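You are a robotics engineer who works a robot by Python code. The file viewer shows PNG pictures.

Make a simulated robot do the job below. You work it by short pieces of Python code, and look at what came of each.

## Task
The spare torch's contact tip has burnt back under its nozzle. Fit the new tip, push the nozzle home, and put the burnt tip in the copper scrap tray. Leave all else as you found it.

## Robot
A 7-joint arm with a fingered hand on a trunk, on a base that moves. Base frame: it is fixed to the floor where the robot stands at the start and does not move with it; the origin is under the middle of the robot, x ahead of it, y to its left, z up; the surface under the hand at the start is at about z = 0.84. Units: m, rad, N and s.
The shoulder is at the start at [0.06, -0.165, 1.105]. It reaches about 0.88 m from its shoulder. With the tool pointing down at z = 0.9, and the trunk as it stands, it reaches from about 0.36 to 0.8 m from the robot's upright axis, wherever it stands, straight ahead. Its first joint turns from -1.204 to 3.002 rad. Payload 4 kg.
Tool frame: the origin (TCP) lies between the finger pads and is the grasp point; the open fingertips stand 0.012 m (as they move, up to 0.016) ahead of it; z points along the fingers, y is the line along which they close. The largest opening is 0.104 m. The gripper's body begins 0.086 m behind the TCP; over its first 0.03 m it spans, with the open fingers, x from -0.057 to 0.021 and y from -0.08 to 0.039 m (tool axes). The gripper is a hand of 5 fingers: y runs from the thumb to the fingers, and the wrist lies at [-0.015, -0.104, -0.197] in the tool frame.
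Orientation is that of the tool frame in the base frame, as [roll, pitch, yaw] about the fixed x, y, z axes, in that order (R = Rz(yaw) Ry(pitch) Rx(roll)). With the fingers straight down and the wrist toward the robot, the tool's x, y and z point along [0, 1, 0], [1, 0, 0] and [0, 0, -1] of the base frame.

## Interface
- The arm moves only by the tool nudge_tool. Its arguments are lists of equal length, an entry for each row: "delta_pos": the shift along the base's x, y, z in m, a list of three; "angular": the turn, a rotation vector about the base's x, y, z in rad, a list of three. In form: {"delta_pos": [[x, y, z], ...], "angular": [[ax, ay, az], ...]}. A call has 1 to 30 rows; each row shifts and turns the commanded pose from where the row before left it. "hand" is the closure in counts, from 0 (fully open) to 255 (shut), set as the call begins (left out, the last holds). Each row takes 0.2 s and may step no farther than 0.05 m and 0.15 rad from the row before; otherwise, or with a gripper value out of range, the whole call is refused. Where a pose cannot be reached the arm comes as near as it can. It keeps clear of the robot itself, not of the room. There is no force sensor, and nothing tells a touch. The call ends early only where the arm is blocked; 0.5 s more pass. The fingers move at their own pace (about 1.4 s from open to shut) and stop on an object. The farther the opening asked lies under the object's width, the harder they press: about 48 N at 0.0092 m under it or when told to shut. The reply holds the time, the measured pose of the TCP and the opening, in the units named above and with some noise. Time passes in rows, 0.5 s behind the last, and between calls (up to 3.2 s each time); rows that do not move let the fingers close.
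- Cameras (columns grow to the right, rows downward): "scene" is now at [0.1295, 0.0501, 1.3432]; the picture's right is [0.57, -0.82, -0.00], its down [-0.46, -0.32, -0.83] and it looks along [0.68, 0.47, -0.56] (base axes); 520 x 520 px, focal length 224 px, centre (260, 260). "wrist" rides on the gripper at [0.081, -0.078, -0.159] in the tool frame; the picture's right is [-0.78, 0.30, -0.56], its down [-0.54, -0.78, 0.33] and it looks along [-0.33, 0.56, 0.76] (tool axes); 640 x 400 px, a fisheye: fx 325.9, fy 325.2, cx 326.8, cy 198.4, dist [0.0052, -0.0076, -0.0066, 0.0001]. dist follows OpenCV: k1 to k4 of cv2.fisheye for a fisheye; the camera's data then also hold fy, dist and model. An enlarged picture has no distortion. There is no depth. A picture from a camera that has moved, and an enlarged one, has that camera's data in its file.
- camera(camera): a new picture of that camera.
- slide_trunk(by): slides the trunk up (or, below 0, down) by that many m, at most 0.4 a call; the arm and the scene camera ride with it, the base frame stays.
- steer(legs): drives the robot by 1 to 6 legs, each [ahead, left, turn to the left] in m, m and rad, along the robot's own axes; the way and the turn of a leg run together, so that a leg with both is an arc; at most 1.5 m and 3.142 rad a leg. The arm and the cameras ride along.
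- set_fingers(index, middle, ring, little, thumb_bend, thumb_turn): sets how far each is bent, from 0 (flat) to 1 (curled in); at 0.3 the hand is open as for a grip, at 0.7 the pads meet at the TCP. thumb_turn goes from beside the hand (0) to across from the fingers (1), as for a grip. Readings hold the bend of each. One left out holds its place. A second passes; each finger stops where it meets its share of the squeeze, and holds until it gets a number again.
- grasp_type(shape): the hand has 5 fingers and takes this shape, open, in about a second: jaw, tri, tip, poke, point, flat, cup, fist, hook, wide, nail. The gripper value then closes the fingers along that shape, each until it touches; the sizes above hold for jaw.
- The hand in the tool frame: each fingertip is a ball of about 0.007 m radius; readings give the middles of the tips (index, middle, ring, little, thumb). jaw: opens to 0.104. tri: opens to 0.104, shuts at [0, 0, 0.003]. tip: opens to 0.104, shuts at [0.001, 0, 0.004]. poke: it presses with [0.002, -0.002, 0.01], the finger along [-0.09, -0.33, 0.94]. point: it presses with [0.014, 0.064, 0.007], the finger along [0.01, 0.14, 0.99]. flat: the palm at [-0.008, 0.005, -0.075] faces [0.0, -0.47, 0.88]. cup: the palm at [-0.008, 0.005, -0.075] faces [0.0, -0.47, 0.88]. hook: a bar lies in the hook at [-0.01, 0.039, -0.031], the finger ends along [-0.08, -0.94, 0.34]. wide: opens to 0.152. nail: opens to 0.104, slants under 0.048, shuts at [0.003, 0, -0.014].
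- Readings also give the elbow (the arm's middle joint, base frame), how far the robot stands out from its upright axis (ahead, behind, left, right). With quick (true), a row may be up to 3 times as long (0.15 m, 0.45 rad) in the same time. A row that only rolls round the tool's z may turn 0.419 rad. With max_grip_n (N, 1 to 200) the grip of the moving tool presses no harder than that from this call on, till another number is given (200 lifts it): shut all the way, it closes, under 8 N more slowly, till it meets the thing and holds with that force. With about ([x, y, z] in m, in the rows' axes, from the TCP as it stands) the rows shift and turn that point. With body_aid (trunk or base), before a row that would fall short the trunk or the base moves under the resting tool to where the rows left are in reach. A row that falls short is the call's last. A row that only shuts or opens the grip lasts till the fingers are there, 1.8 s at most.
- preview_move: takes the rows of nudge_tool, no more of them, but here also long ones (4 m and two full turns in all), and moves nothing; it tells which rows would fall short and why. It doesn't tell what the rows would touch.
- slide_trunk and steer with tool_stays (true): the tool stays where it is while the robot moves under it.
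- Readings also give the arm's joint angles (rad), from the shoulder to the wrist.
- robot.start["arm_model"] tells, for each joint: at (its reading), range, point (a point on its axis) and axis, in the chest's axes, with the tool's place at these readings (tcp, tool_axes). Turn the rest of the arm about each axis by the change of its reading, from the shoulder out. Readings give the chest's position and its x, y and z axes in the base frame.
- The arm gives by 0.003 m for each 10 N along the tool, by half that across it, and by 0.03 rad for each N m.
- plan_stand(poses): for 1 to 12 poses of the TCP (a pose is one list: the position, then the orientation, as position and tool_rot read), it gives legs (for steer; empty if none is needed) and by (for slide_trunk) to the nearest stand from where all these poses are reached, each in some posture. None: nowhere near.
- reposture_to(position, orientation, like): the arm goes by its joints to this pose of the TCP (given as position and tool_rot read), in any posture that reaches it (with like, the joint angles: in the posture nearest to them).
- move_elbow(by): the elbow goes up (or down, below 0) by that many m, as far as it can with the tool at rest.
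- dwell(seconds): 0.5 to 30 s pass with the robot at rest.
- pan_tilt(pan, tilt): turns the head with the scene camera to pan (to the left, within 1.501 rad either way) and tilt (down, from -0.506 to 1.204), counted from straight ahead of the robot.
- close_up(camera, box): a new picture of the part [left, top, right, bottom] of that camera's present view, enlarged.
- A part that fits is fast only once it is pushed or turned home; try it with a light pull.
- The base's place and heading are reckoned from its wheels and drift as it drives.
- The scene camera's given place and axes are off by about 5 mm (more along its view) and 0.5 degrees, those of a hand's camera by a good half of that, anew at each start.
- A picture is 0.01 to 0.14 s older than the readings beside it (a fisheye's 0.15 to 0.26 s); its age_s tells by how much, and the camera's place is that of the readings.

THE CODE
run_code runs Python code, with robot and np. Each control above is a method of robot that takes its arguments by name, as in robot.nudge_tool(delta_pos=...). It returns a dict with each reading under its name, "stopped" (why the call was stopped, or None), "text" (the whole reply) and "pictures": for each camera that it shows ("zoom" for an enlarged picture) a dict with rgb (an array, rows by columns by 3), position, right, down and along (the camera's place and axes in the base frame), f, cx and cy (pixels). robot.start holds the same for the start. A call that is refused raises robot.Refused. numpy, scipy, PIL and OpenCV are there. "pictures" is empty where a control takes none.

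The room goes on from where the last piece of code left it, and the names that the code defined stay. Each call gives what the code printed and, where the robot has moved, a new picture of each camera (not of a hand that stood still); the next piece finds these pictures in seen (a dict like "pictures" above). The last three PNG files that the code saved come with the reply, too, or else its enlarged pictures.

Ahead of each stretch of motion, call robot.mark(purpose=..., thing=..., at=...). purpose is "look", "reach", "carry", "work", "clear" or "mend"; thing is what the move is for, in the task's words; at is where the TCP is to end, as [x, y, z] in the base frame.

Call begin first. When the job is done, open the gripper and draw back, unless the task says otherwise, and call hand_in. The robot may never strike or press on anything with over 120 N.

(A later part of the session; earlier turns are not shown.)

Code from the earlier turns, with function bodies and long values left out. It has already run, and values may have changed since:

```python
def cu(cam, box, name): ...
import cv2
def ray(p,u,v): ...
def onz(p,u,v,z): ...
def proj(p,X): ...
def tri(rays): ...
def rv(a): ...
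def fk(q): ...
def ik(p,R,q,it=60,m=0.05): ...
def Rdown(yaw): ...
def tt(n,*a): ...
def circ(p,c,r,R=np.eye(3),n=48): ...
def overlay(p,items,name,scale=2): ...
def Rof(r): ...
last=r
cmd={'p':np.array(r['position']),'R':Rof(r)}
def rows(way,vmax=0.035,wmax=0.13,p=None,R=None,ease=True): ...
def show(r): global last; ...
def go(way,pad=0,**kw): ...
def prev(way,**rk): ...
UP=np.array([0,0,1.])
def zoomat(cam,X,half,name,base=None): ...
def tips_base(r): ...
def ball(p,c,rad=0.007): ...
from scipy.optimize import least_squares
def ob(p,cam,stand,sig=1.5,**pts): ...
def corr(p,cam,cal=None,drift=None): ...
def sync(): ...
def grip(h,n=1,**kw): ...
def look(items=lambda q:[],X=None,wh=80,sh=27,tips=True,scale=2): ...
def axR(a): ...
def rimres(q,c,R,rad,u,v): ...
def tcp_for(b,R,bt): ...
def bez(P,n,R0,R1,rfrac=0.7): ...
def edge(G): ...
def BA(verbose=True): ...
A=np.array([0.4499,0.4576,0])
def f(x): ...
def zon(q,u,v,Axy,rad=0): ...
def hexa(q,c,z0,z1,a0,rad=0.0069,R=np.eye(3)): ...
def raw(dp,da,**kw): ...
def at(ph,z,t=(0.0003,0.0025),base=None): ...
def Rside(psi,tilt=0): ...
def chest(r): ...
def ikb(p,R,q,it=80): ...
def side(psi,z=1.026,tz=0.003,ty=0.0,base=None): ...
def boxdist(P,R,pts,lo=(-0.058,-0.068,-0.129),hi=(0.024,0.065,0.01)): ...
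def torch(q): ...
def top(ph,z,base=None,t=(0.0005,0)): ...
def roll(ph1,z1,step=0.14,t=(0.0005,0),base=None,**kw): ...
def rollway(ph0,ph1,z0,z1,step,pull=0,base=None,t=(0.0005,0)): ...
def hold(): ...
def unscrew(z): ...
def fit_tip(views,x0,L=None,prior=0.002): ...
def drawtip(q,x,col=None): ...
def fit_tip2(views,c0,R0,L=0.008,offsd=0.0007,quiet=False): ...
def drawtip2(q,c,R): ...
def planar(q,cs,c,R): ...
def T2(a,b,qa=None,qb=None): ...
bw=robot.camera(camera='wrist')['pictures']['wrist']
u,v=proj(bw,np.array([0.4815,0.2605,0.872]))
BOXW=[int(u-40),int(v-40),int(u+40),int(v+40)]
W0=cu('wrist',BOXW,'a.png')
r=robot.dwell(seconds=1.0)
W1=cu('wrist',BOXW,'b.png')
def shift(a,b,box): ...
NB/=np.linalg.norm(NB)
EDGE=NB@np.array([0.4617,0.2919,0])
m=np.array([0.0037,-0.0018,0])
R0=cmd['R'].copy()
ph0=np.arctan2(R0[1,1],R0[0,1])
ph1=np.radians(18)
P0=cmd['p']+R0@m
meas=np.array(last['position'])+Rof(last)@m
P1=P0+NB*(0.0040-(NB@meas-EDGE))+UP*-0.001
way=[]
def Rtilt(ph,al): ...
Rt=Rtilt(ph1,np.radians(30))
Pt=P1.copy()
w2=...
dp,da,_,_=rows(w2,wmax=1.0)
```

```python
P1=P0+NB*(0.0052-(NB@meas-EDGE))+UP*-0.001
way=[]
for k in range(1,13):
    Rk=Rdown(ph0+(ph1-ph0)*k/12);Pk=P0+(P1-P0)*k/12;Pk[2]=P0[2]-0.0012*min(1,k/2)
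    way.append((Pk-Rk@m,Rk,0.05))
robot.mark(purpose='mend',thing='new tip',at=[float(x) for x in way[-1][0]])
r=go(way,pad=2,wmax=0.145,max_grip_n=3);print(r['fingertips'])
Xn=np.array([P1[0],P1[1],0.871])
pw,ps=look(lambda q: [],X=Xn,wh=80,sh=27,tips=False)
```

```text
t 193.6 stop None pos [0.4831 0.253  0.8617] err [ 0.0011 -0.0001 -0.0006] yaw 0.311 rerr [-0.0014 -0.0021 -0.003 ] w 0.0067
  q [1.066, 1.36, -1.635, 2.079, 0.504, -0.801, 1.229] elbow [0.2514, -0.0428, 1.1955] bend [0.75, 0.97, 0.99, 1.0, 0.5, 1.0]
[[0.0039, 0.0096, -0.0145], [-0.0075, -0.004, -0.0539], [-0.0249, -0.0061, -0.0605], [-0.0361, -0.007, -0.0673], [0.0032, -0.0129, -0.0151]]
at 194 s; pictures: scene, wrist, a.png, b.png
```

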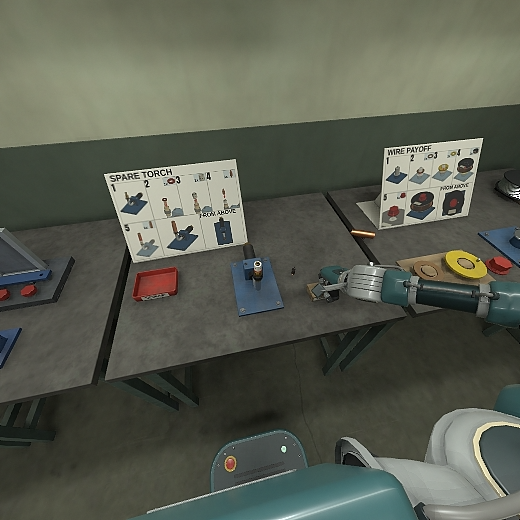

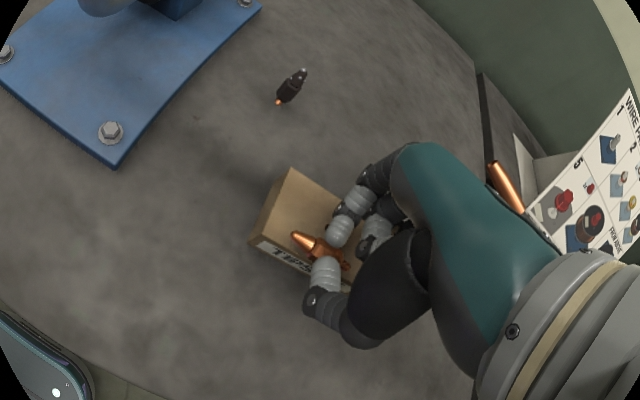

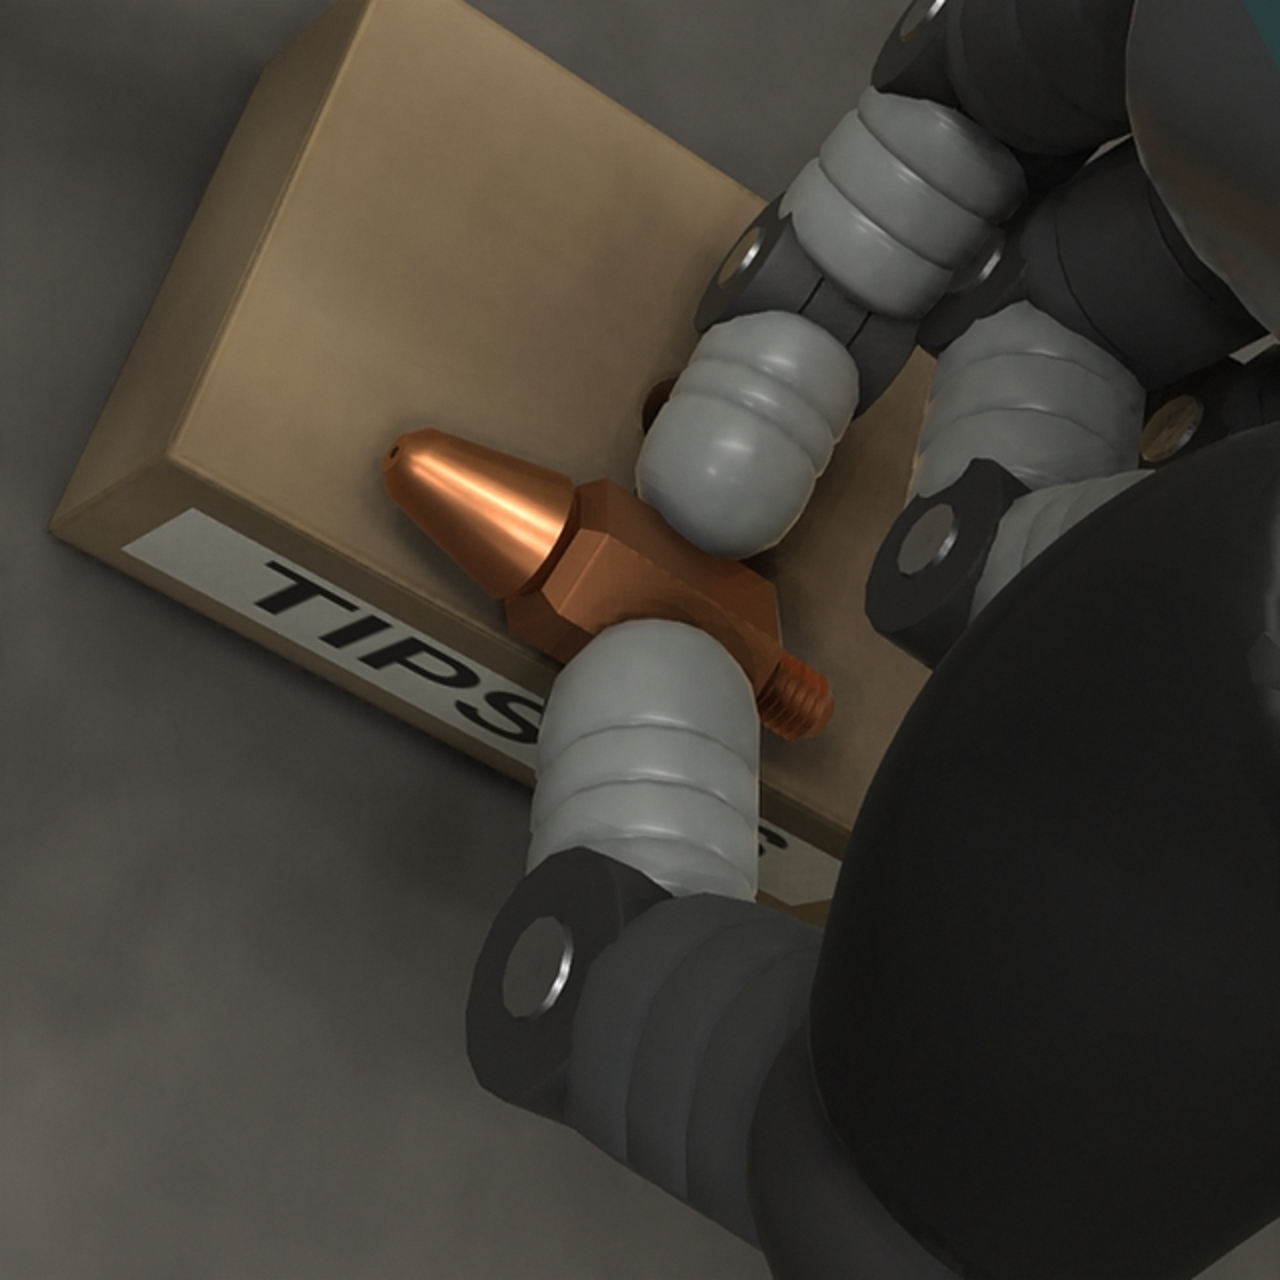

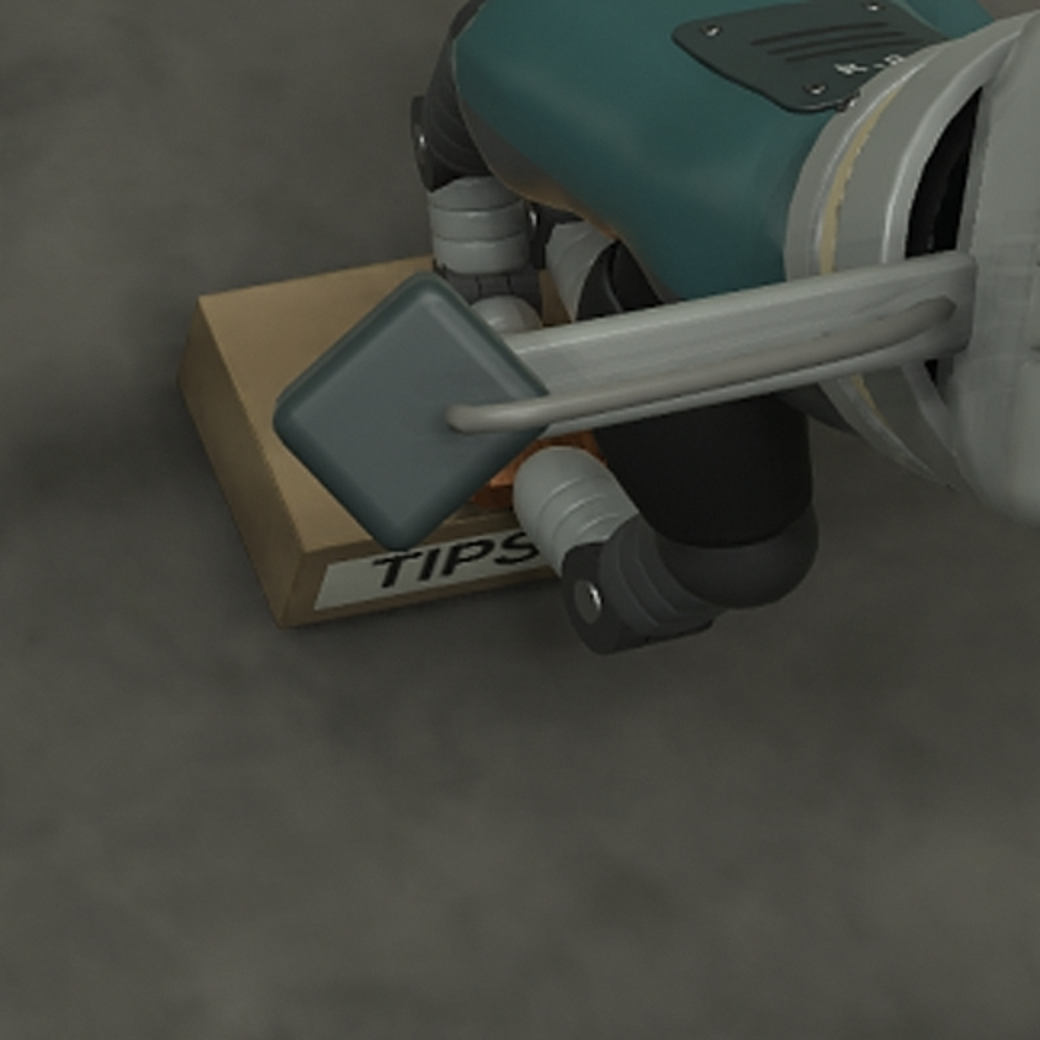

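```python
qw=corr(pw,'w')
def oz(q,u,v,z):
    o,d=ray(q,u/2,v/2);return o+d*(z-o[2])/d[2]
for zb in (0.864,0.865,0.866):
    e1,e2=oz(qw,172,460,zb),oz(qw,850,832,zb);ed=(e2-e1)/np.linalg.norm(e2-e1);nn=np.array([-ed[1],ed[0],0])
    print('zb',zb,'e1',e1,'n',nn,'bottom corner',oz(qw,50,530,zb-0.025))
    for nm,u,v,h in (('nose',395,455,0.006),('stub',815,712,0.006),('top ridge a',607,535,0.0129),('top ridge b',781,646,0.0129),('near-low',508,628,0.0025)):
        X=oz(qw,u,v,zb+h);print('  ',nm,X,'d %.4f'%((X-e1)@nn))
print(tips_base(last)[[0,4]])
```

```text
zb 0.864 e1 [0.4616 0.289  0.864 ] n [0.9418 0.3361 0.    ] bottom corner [0.4621 0.2892 0.839 ]
   nose [0.4721 0.2781 0.87  ] d 0.0063
   stub [0.4849 0.2386 0.87  ] d 0.0050
   top ridge a [0.4769 0.2635 0.8769] d 0.0058
   top ridge b [0.4819 0.247  0.8769] d 0.0050
   near-low [0.4713 0.2619 0.8665] d 0.0001
zb 0.865 e1 [0.4611 0.2891 0.865 ] n [0.9418 0.3361 0.    ] bottom corner [0.4616 0.2893 0.84  ]
   nose [0.4715 0.2783 0.871 ] d 0.0062
   stub [0.4842 0.239  0.871 ] d 0.0049
   top ridge a [0.4762 0.2637 0.8779] d 0.0057
   top ridge b [0.4812 0.2474 0.8779] d 0.0050
   near-low [0.4708 0.2622 0.8675] d 0.0001
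zb 0.866 e1 [0.4606 0.2892 0.866 ] n [0.9418 0.3361 0.    ] bottom corner [0.4612 0.2894 0.841 ]
   nose [0.471  0.2785 0.872 ] d 0.0062
   stub [0.4835 0.2395 0.872 ] d 0.0049
   top ridge a [0.4756 0.264  0.8789] d 0.0056
   top ridge b [0.4805 0.2479 0.8789] d 0.0049
   near-low [0.4702 0.2625 0.8685] d 0.0001
[[0.491  0.2597 0.8762]
 [0.4698 0.2521 0.8768]]
at 194 s; pictures: none, as the robot has not moved
```

```python
r=go([(cmd['p']-NB*0.0016,cmd['R'])])
p=cu('wrist',BOXW,'a.png')
r=grip(196,n=1)
p=cu('wrist',BOXW,'b.png')
AX=np.array([0.4787,0.2556,0.871])-NB*0.0016      # hexagon's middle
Rt=Rtilt(np.radians(18),np.radians(30))
pre=AX-Rt[:,2]*0.038
robot.mark(purpose='mend',thing='new tip',at=[float(x) for x in AX])
r=go([(cmd['p']+UP*0.012,cmd['R'])]+bez([cmd['p']+UP*0.012,cmd['p']+UP*0.03,pre],4,cmd['R'],Rt,1.0),wmax=0.145)
r=robot.grasp_type(shape='tip');show(r);print(r['fingertips'])
pw,ps=look(lambda q: [],X=AX,wh=70,sh=27,tips=False)
```

```text
t 194.2 stop None pos [0.481  0.2522 0.8627] err [ 0.0005 -0.0003  0.0004] yaw 0.312 rerr [-0.002  -0.0002 -0.002 ] w 0.0067
  q [1.066, 1.365, -1.637, 2.086, 0.504, -0.803, 1.227] elbow [0.2475, -0.0441, 1.1978] bend [0.75, 0.97, 0.99, 1.0, 0.5, 1.0]
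t 195.5 stop None pos [0.4809 0.2524 0.8623] err [ 0.0004 -0.0001 -0.    ] yaw 0.312 rerr [-0.003  -0.0005 -0.002 ] w 0.0233
  q [1.065, 1.363, -1.637, 2.086, 0.503, -0.803, 1.229] elbow [0.2461, -0.0451, 1.2024] bend [0.71, 0.93, 0.96, 0.97, 0.5, 1.0]
  tips [[0.0019, 0.0193, -0.0134], [-0.0083, -0.0044, -0.0478], [-0.0247, -0.0065, -0.0582], [-0.0357, -0.0081, -0.0626], [0.0025, -0.0204, -0.0142]]
t 197.0 stop None pos [0.4589 0.2496 0.9042] err [-0.0002  0.0004  0.0003] yaw 0.304 rerr [ 0.0038  0.0044 -0.0069] w 0.0233
  q [0.778, 1.508, -1.641, 2.293, -0.595, -0.909, 1.997] elbow [0.204, -0.0724, 1.2067] bend [0.71, 0.93, 0.95, 0.96, 0.5, 1.0]
t 197.9 stop None pos [0.4595 0.2505 0.9046] err [0.0004 0.0013 0.0007] yaw 0.307 rerr [ 0.0013  0.0025 -0.006 ] w 0.1021
  q [0.778, 1.508, -1.641, 2.295, -0.595, -0.911, 1.991] elbow [0.204, -0.0724, 1.2067] bend [0.3, 0.93, 0.95, 0.96, 0.32, 0.96]
[[0.0005, 0.0572, 0.0021], [-0.0074, -0.0048, -0.0467], [-0.0254, -0.0083, -0.0545], [-0.0361, -0.0092, -0.0627], [0.0005, -0.0578, 0.0022]]
at 198 s; pictures: scene, wrist, a.png, b.png
```

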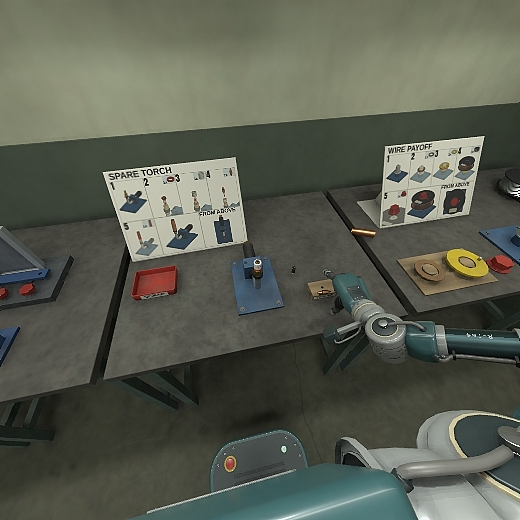

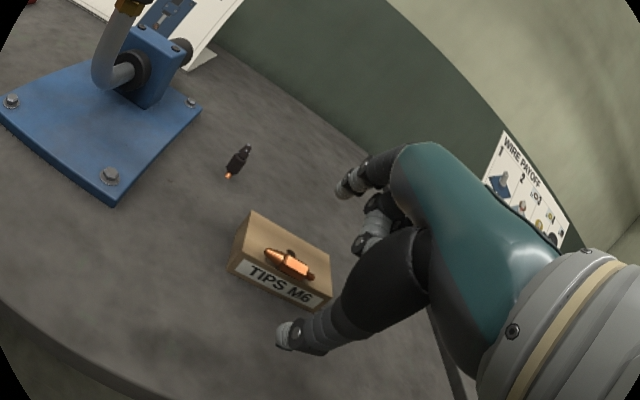

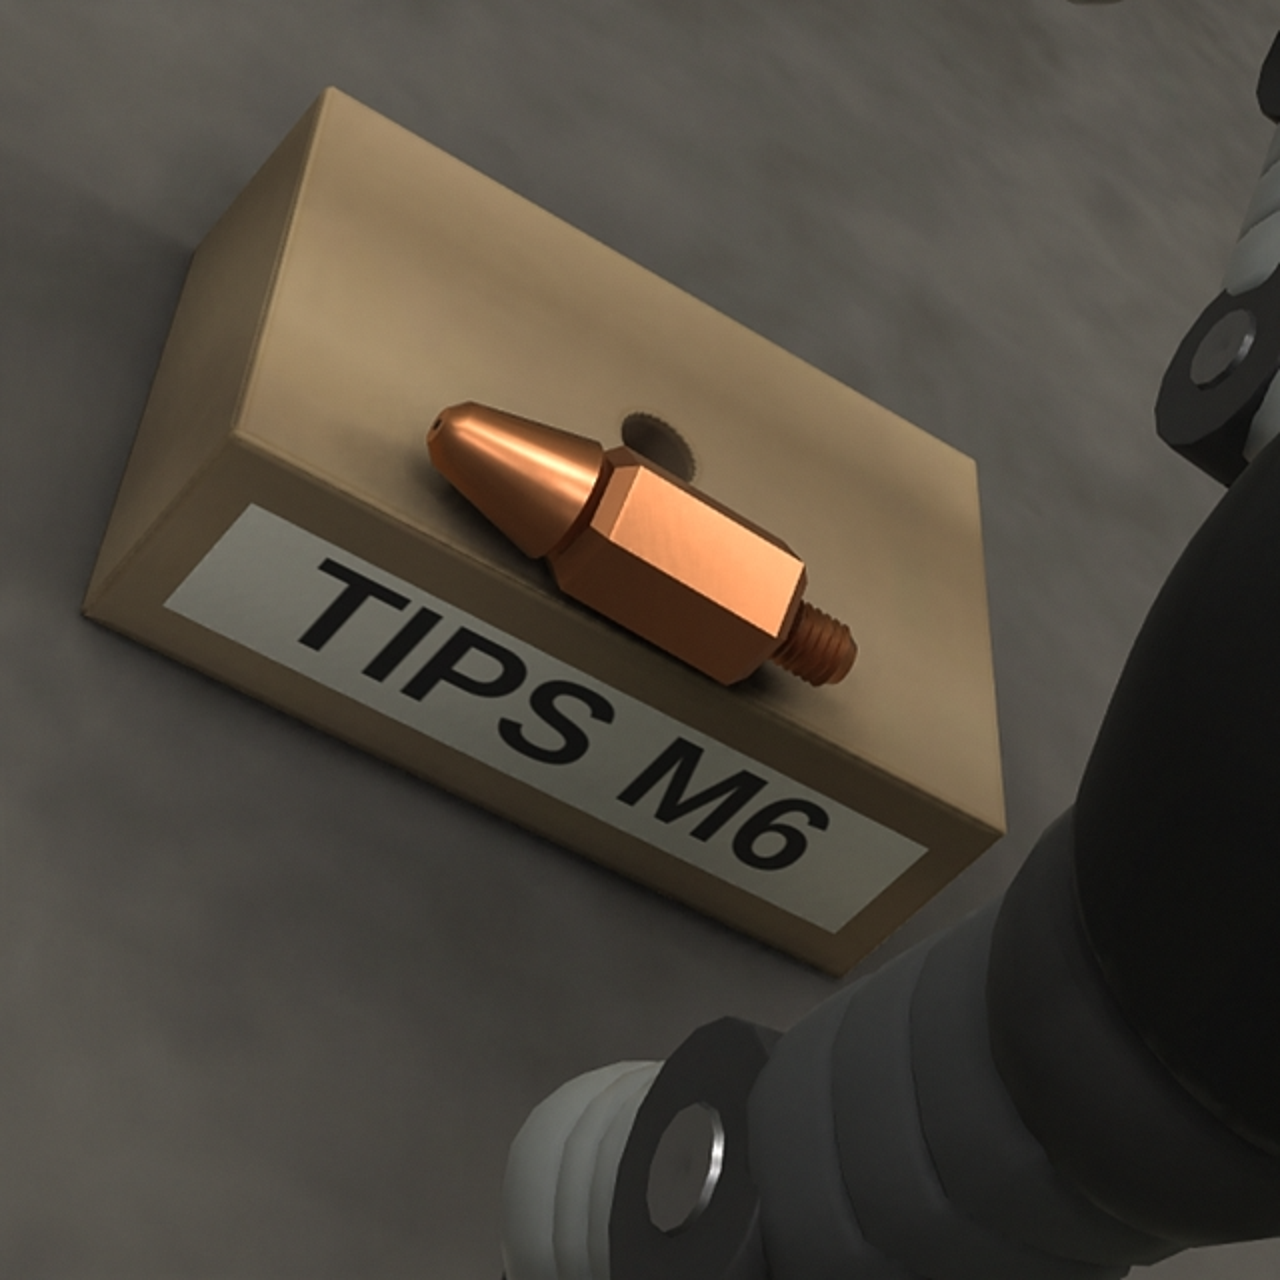

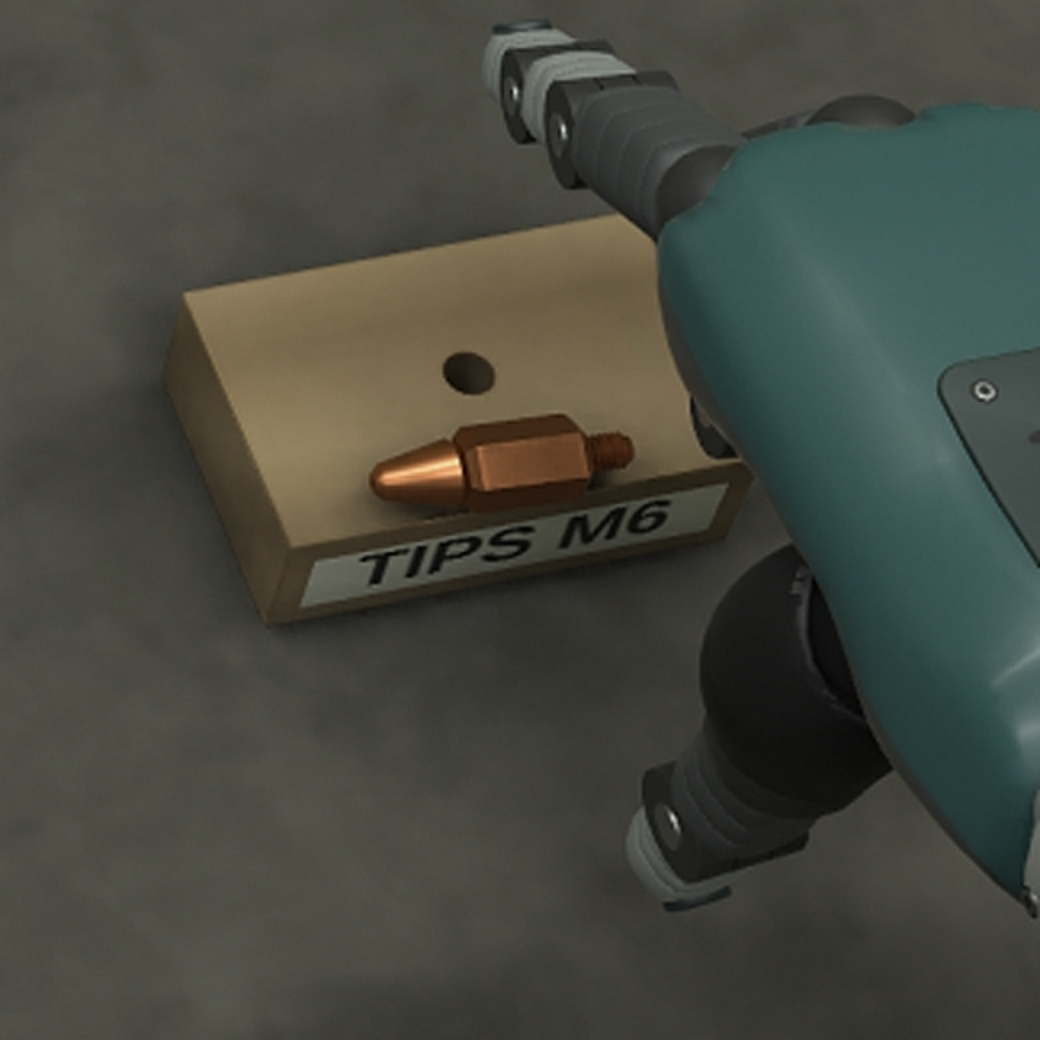

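```python
qw,qs=corr(pw,'w'),corr(ps,'s')
for nm,a,b in [('FLt',(233,434),(292,549)),('BLt',(331,88),(186,294)),('FLb',(83,613),(272,625)),('nose',(436,427),(371,484)),('ridge top nose',(643,465),(471,445)),('ridge top stub',(805,565),(577,431)),('ridge near nose',(610,537),(480,491)),('ridge near stub',(779,637),(589,476))]:
    print(nm,T2(a,b))
pts=[((0,0,0),(233,434)),((0.05,0,0),(331,88)),((0.05,-0.08,0),(976,460)),((0,-0.08,0),(1004,831)),((0,0,-0.025),(83,613)),((0,-0.08,-0.025),(841,978)),((0.05,0,-0.025),(191,255))]
def fb(x,ins=0.0003):
    Rb=rv(np.array([0,0,x[3]]));o=[]
    for P,uv in pts:
        P=np.array(P,float);P=P+ins*np.sign(np.array([0.025,-0.04,-0.0125])-P)
        o+=list(proj(qw,x[:3]+Rb@P)-np.array(uv)/2)
    return o
s=least_squares(fb,[0.461,0.289,0.865,0.34],x_scale=[.001,.001,.001,.03]);print(s.x,np.round(s.fun,1))
zb=s.x[2];nn=np.array([np.cos(s.x[3]),np.sin(s.x[3]),0])
for nm,u,v,h in (('nose',436,427,0.006),('top ridge a',643,465,0.0129),('top ridge b',805,565,0.0129),('near-up a',610,537,0.0095),('near-up b',779,637,0.0095),('near-low a',560,590,0.0025),('near-low b',727,686,0.0025)):
    X=oz(qw,u,v,zb+h);print('  ',nm,X,'d %.4f'%((X-s.x[:3])@nn))
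```

```text
FLt (array([0.4614, 0.2911, 0.865 ]), [np.float64(0.00016214490127648186), np.float64(0.00016214490127645955)])
BLt (array([0.5084, 0.3075, 0.8648]), [np.float64(0.00014359987080554595), np.float64(0.00014359987080550377)])
FLb (array([0.4618, 0.2905, 0.8409]), [np.float64(0.0006352521163734177), np.float64(0.000635252116373361)])
nose (array([0.4716, 0.2794, 0.8705]), [np.float64(3.385188568219567e-05), np.float64(3.385188568220176e-05)])
ridge top nose (array([0.4763, 0.2648, 0.8776]), [np.float64(0.00043699828512690046), np.float64(0.0004369982851268498)])
ridge top stub (array([0.4813, 0.2482, 0.8773]), [np.float64(0.00035493452919404443), np.float64(0.00035493452919397645)])
ridge near nose (array([0.4699, 0.2632, 0.8747]), [np.float64(0.0003266806969492077), np.float64(0.0003266806969491446)])
ridge near stub (array([0.475 , 0.2464, 0.8746]), [np.float64(0.00013445677099433175), np.float64(0.00013445677099439824)])
[0.4611 0.2912 0.8652 0.3475] [ 1.1  0.6 -1.4 -0.5 -0.7  0.6  0.3  0.8 -0.8  1.  -0.7 -0.6  2.3 -2.2]
   nose [0.4707 0.2794 0.8712] d 0.0051
   top ridge a [0.4758 0.2644 0.8781] d 0.0047
   top ridge b [0.4803 0.2481 0.8781] d 0.0034
   near-up a [0.4701 0.2629 0.8747] d -0.0012
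   near-up b [0.4749 0.2463 0.8747] d -0.0023
   near-low a [0.4697 0.2628 0.8677] d -0.0015
   near-low b [0.4746 0.2464 0.8677] d -0.0026
at 198 s; pictures: none, as the robot has not moved
```

```python
AX=np.array([0.4779,0.2572,0.8711])
Rt=Rtilt(np.radians(16),np.radians(30))
tg=AX-Rt@np.array([0.0013,0.0003,0.0062])
tg=tg-(np.array(last['position'])-cmd['p'])*0.7
p0=cmd['p'].copy();print(tg,tg-p0)
robot.mark(purpose='mend',thing='new tip',at=[float(x) for x in tg])
way=[(p0+(tg-p0)*f,Rt) for f in (0.05,0.2,0.45,0.7,0.9,1.0)]
r=go(way,pad=1,hand=192,max_grip_n=8);print(r['fingertips'])
pw,ps=look(lambda q: [],X=AX,wh=70,sh=27,tips=True)
```

```text
[0.4748 0.2541 0.8758] [ 0.0156  0.0049 -0.0281]
t 199.8 stop None pos [0.4753 0.2555 0.875 ] err [ 0.0005  0.0014 -0.0008] yaw 0.272 rerr [ 0.0018  0.0047 -0.005 ] w 0.0263
  q [0.754, 1.41, -1.639, 2.196, -0.602, -0.949, 2.018] elbow [0.2238, -0.0605, 1.1845] bend [0.61, 0.93, 0.95, 0.96, 0.61, 1.0]
[[0.0007, 0.0182, 0.0031], [-0.009, -0.005, -0.0469], [-0.0248, -0.0074, -0.0551], [-0.0361, -0.0092, -0.0627], [-0.0001, -0.0207, 0.0025]]
at 200 s; pictures: scene, wrist, a.png, b.png
```

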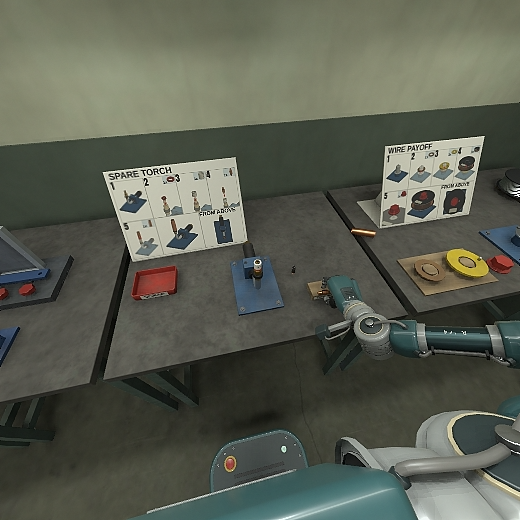

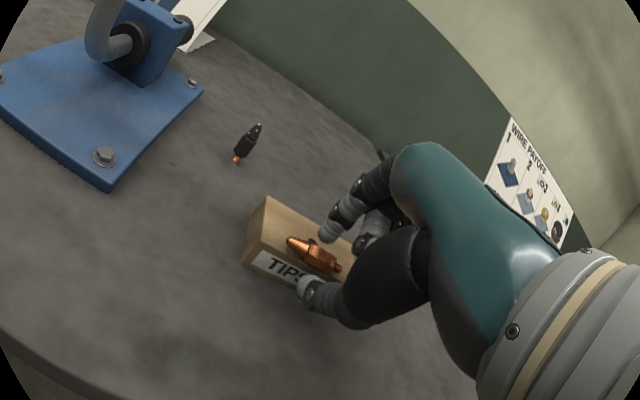

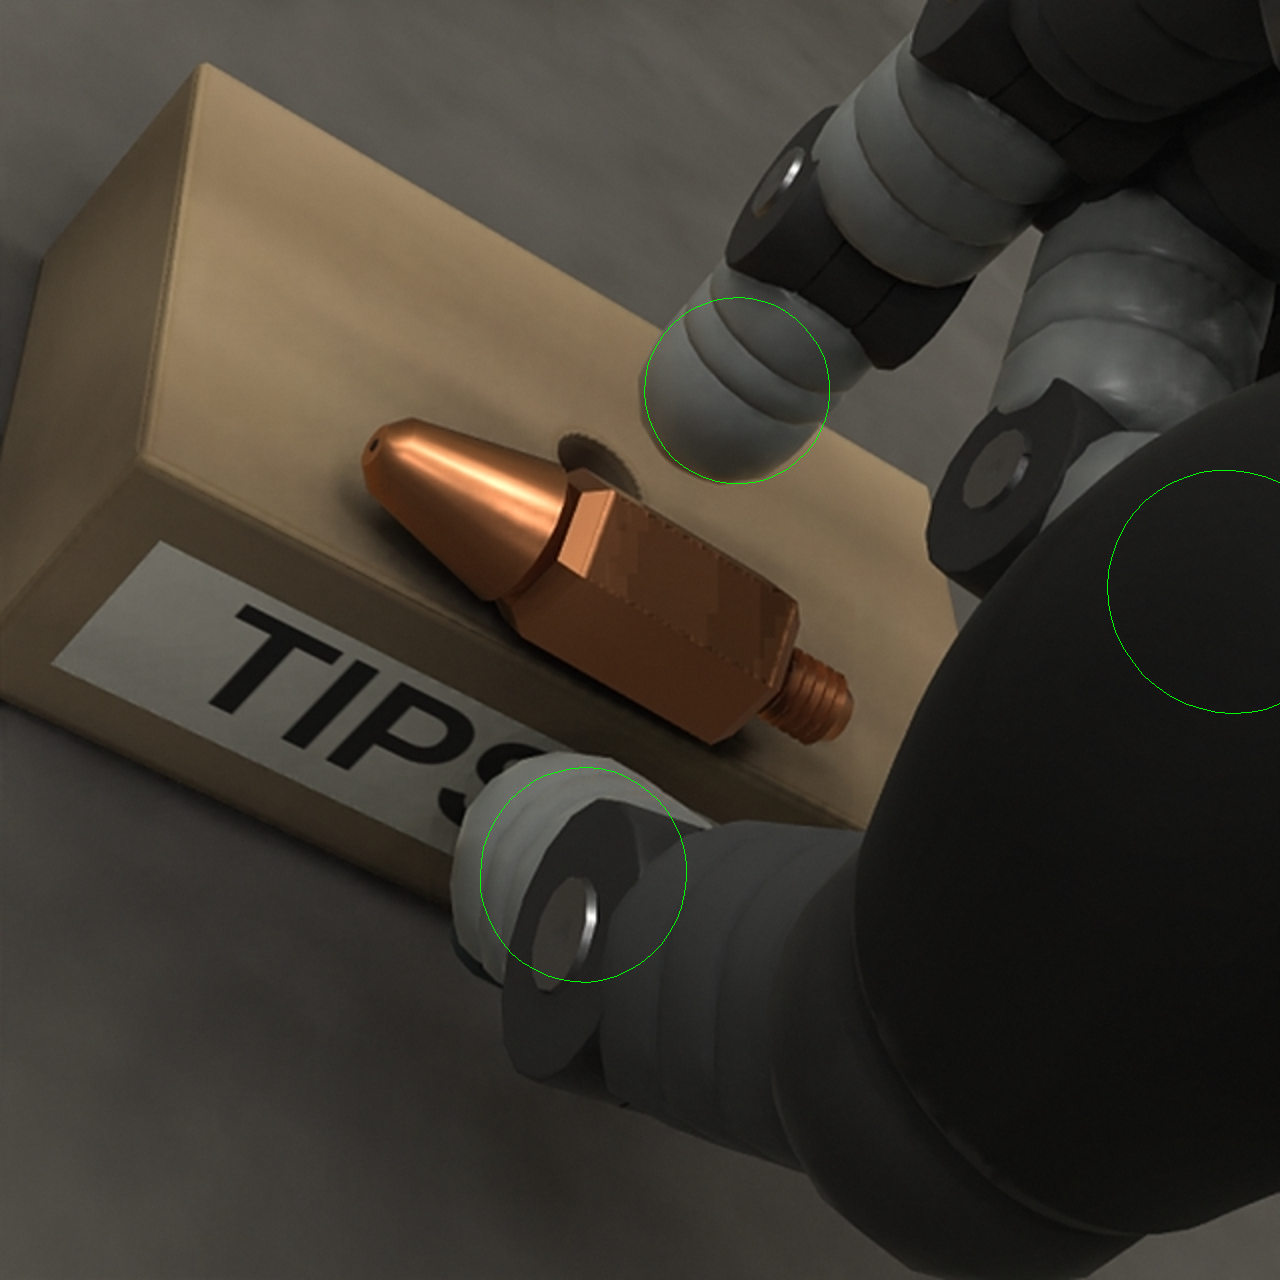

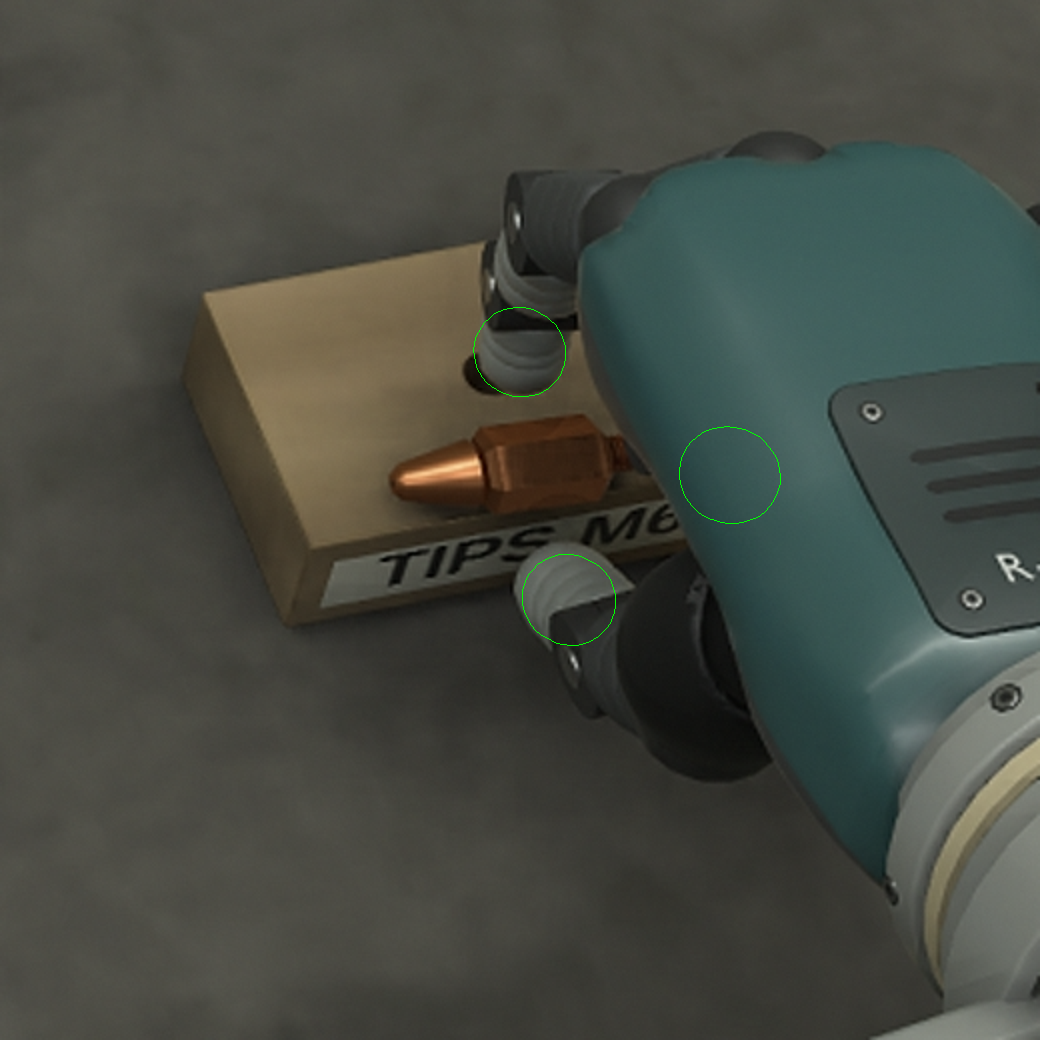

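```python
qw,qs=corr(pw,'w'),corr(ps,'s')
Rm,pm=Rof(last),np.array(last['position'])
def totool(X): return Rm.T@(X-pm)
for nm,a,b in [('FLt',(140,459),(311,548)),('BLt',(205,66),(205,294)),('nose',(374,444),(390,483)),('ridge top nose',(614,490),(492,445)),('ridge top stub',(798,603),(598,431)),('ridge near nose',(584,577),(501,491)),('ridge near stub',(773,690),(610,476))]:
    X,e=T2(a,b);print(nm,X,round(e[0],4),'tool',totool(X))
for zb in (0.8645,0.865,0.8655):
    a=oz(qw,614,490,zb+0.0129);b=oz(qw,798,603,zb+0.0129);c1=oz(qw,584,577,zb+0.0095);c2=oz(qw,773,690,zb+0.0095)
    M=((a+b)/2-UP*0.0069+(c1+c2)/2+nn*0.006-UP*0.0035)/2
    print(zb,'len',np.linalg.norm(oz(qw,140,459,zb)-oz(qw,205,66,zb)),'M',M,'tool',totool(M))
print('pic pos vs reading',np.array(pw['position'])-(pm+Rm@np.array([0.081,-0.078,-0.159])))
```

```text
FLt [0.4624 0.2914 0.8636] 0.0006 tool [ 0.038  -0.0081  0.0087]
BLt [0.509  0.3079 0.8637] 0.0005 tool [0.0413 0.0348 0.0331]
nose [0.4721 0.2798 0.8699] 0.0003 tool [0.0242 0.0005 0.0063]
ridge top nose [0.4769 0.2648 0.8766] 0.0 tool [0.0085 0.0043 0.0007]
ridge top stub [0.482  0.2482 0.8763] 0.0 tool [-0.0088  0.0046  0.0011]
ridge near nose [0.4707 0.2631 0.8733] 0.0 tool [ 0.0085 -0.0029  0.0003]
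ridge near stub [0.4763 0.2461 0.8728] 0.0003 tool [-0.0093 -0.0025  0.0011]
0.8645 len 0.049199021727978354 M [0.4777 0.2571 0.8705] tool [0.0008 0.0001 0.0053]
0.865 len 0.04898036971392978 M [0.4769 0.2572 0.871 ] tool [ 0.0012 -0.0003  0.0045]
0.8655 len 0.048761717699881184 M [0.476  0.2574 0.8715] tool [ 0.0017 -0.0007  0.0037]
pic pos vs reading [-0.002   0.0005  0.0002]
at 200 s; pictures: none, as the robot has not moved
```

```python
r=go([(cmd['p']+Rt@np.array([0.0003,0.0007,0.0022]),Rt)])
r=grip(255,n=5,max_grip_n=8)
pw,ps=look(lambda q: [],X=AX,wh=70,sh=27,tips=False)
W0=cu('wrist',BOXW,'c.png')
```

```text
t 200.4 stop None pos [0.4774 0.2561 0.874 ] err [ 0.0011  0.0012 -0.0003] yaw 0.272 rerr [ 0.0018  0.0047 -0.005 ] w 0.0281
  q [0.756, 1.407, -1.639, 2.19, -0.6, -0.946, 2.019] elbow [0.2224, -0.0584, 1.1811] bend [0.6, 0.93, 0.95, 0.96, 0.6, 1.0]
t 202.9 stop None pos [0.4774 0.2561 0.8739] err [ 0.0011  0.0012 -0.0004] yaw 0.272 rerr [ 0.0018  0.0047 -0.005 ] w 0.0099
  q [0.756, 1.407, -1.639, 2.189, -0.602, -0.946, 2.019] elbow [0.2224, -0.0584, 1.1811] bend [0.68, 1.0, 1.0, 1.0, 0.66, 1.0]
  tips [[0.0004, 0.0108, 0.0041], [-0.0083, -0.0031, -0.0581], [-0.0252, -0.0058, -0.0646], [-0.0373, -0.0057, -0.0701], [0.0001, -0.012, 0.0025]]
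at 203 s; pictures: scene, wrist, a.png, b.png, c.png
```

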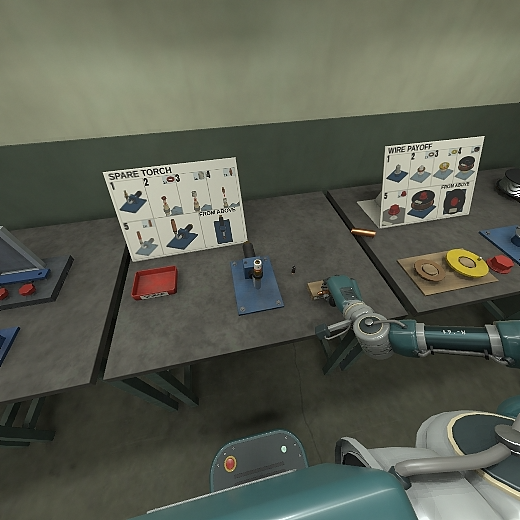

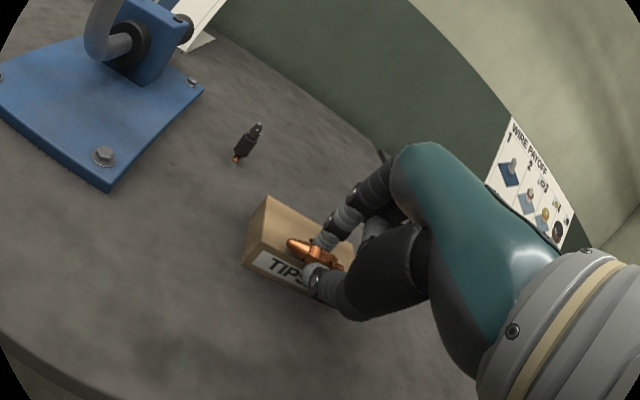

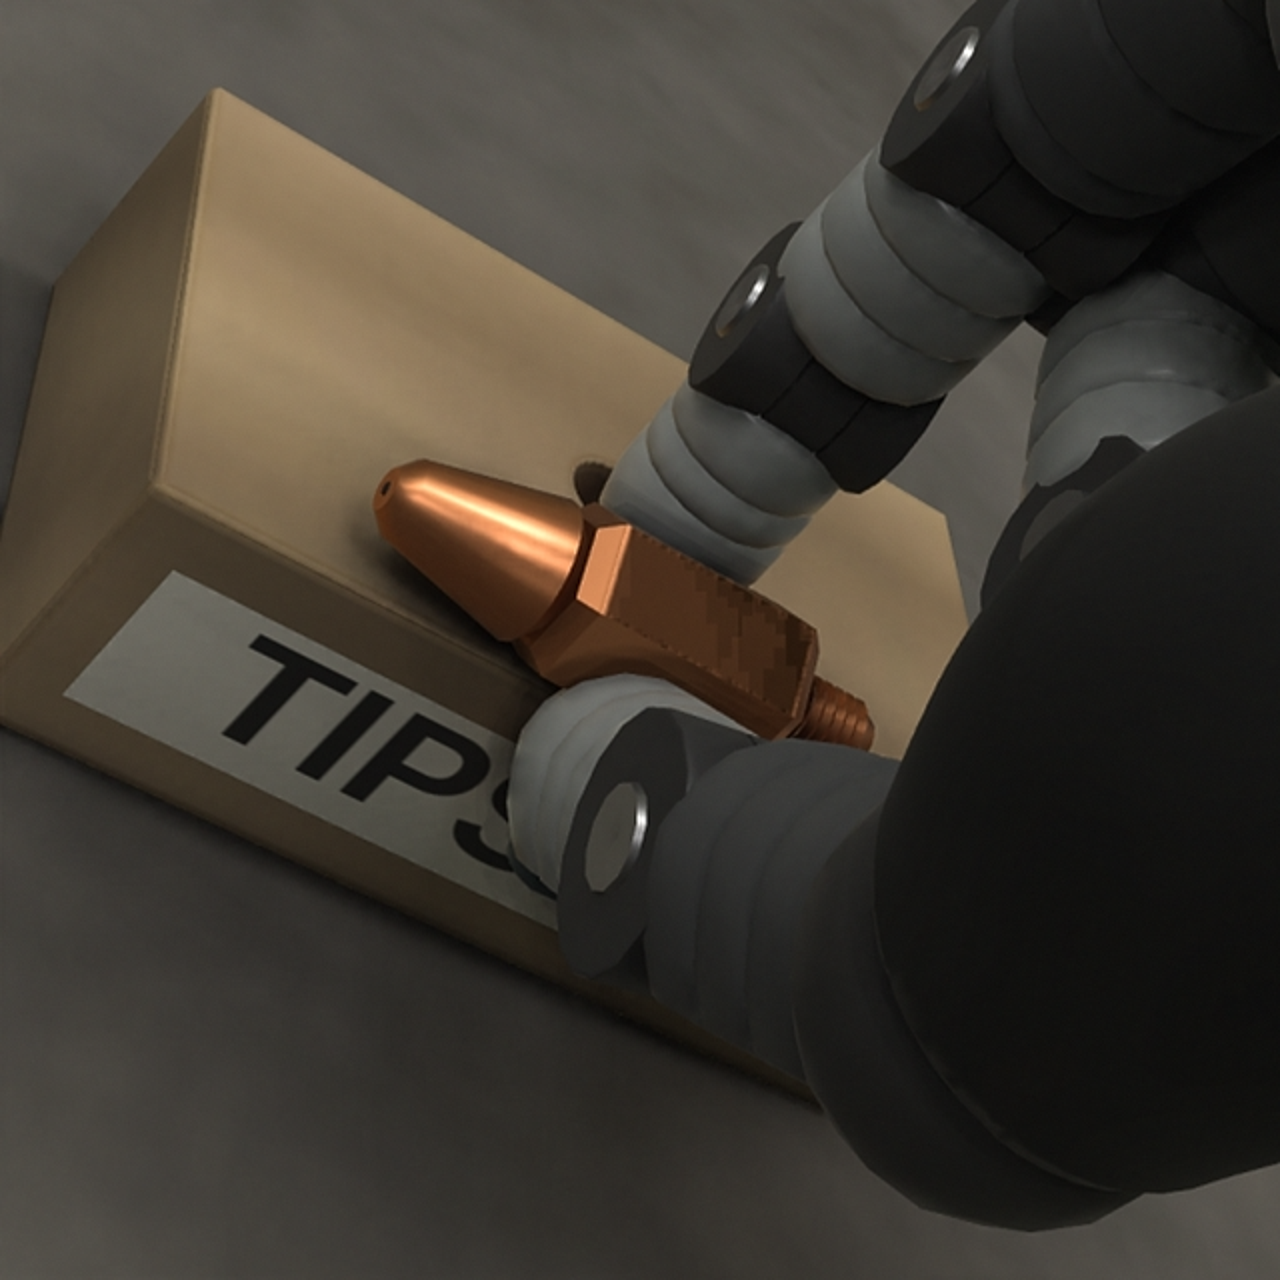

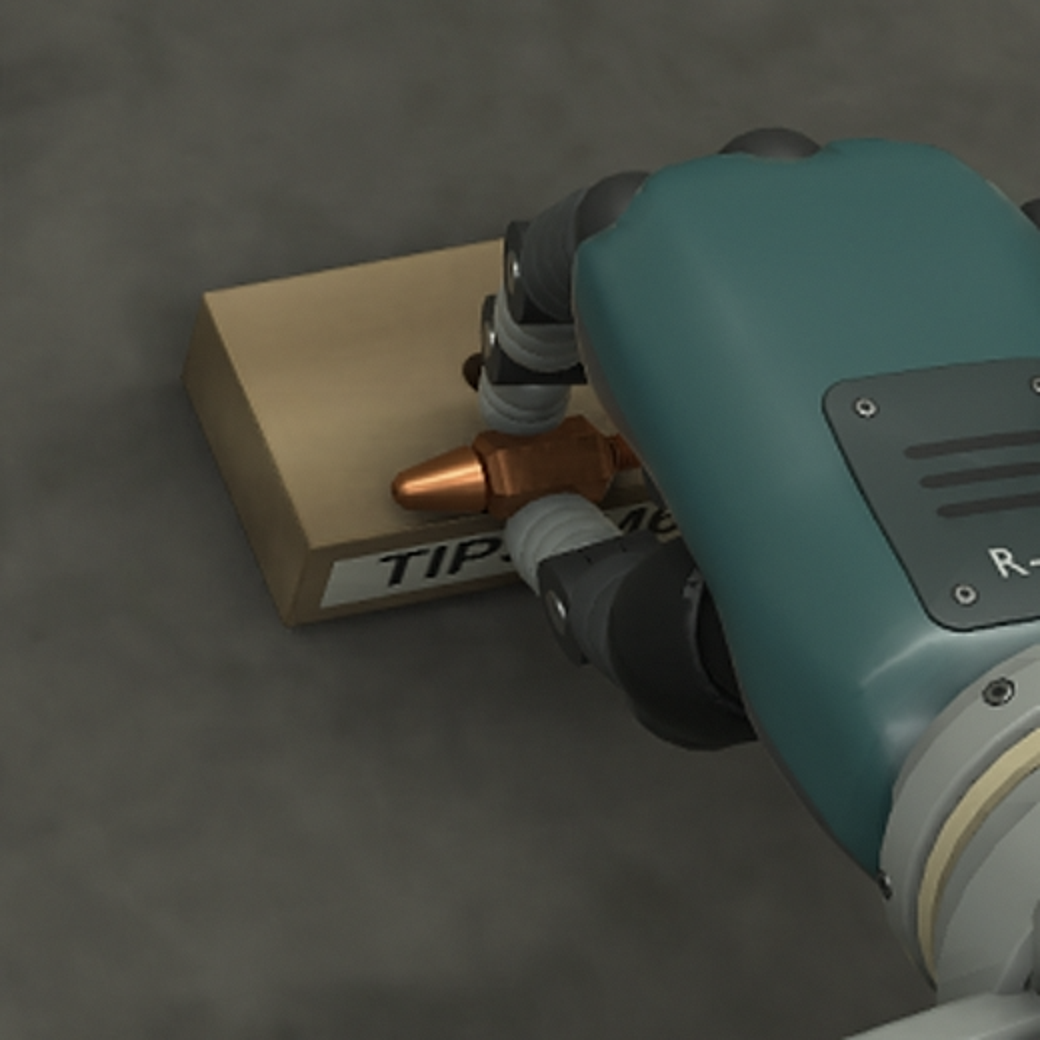

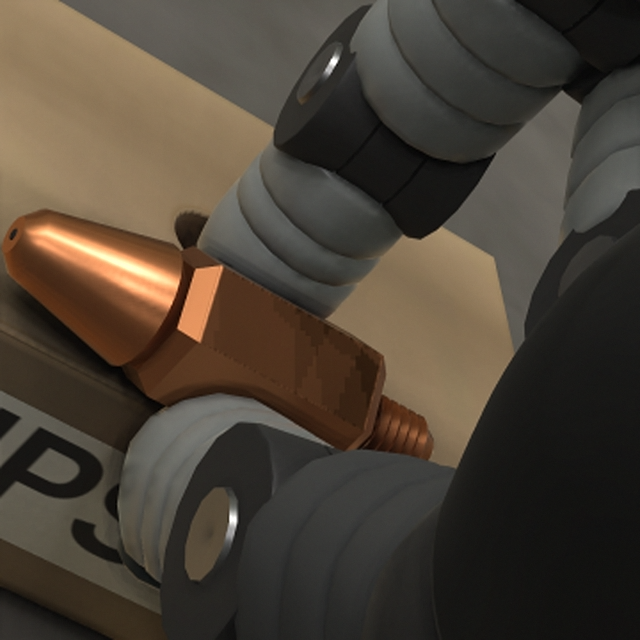

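```python
robot.mark(purpose='carry',thing='new tip',at=[float(A[0]),float(A[1]),1.03])
r=go([(cmd['p']+UP*0.003-NB*0.0005,Rt),(cmd['p']+UP*0.010-NB*0.001,Rt)],pad=2);print(r['fingertips'])
W1=cu('wrist',BOXW,'a.png')
print('nose',shift(W0,W1,(20,220,180,340)),'hex',shift(W0,W1,(170,250,260,360)),'stub',shift(W0,W1,(350,350,430,440)))
```

```text
t 203.8 stop None pos [0.4754 0.2561 0.8844] err [0.     0.0016 0.0001] yaw 0.274 rerr [ 0.0018  0.0047 -0.003 ] w 0.0099
  q [0.764, 1.426, -1.628, 2.218, -0.578, -0.946, 1.997] elbow [0.2217, -0.0589, 1.1885] bend [0.68, 1.0, 1.0, 1.0, 0.66, 1.0]
[[0.0004, 0.0108, 0.0041], [-0.0087, -0.0021, -0.0579], [-0.0254, -0.0053, -0.0654], [-0.037, -0.0053, -0.0704], [0.0001, -0.012, 0.0025]]
nose (0, 0, 0.935) hex (0, 0, 0.996) stub (0, 0, 0.902)
at 204 s; pictures: scene, wrist, a.png
```

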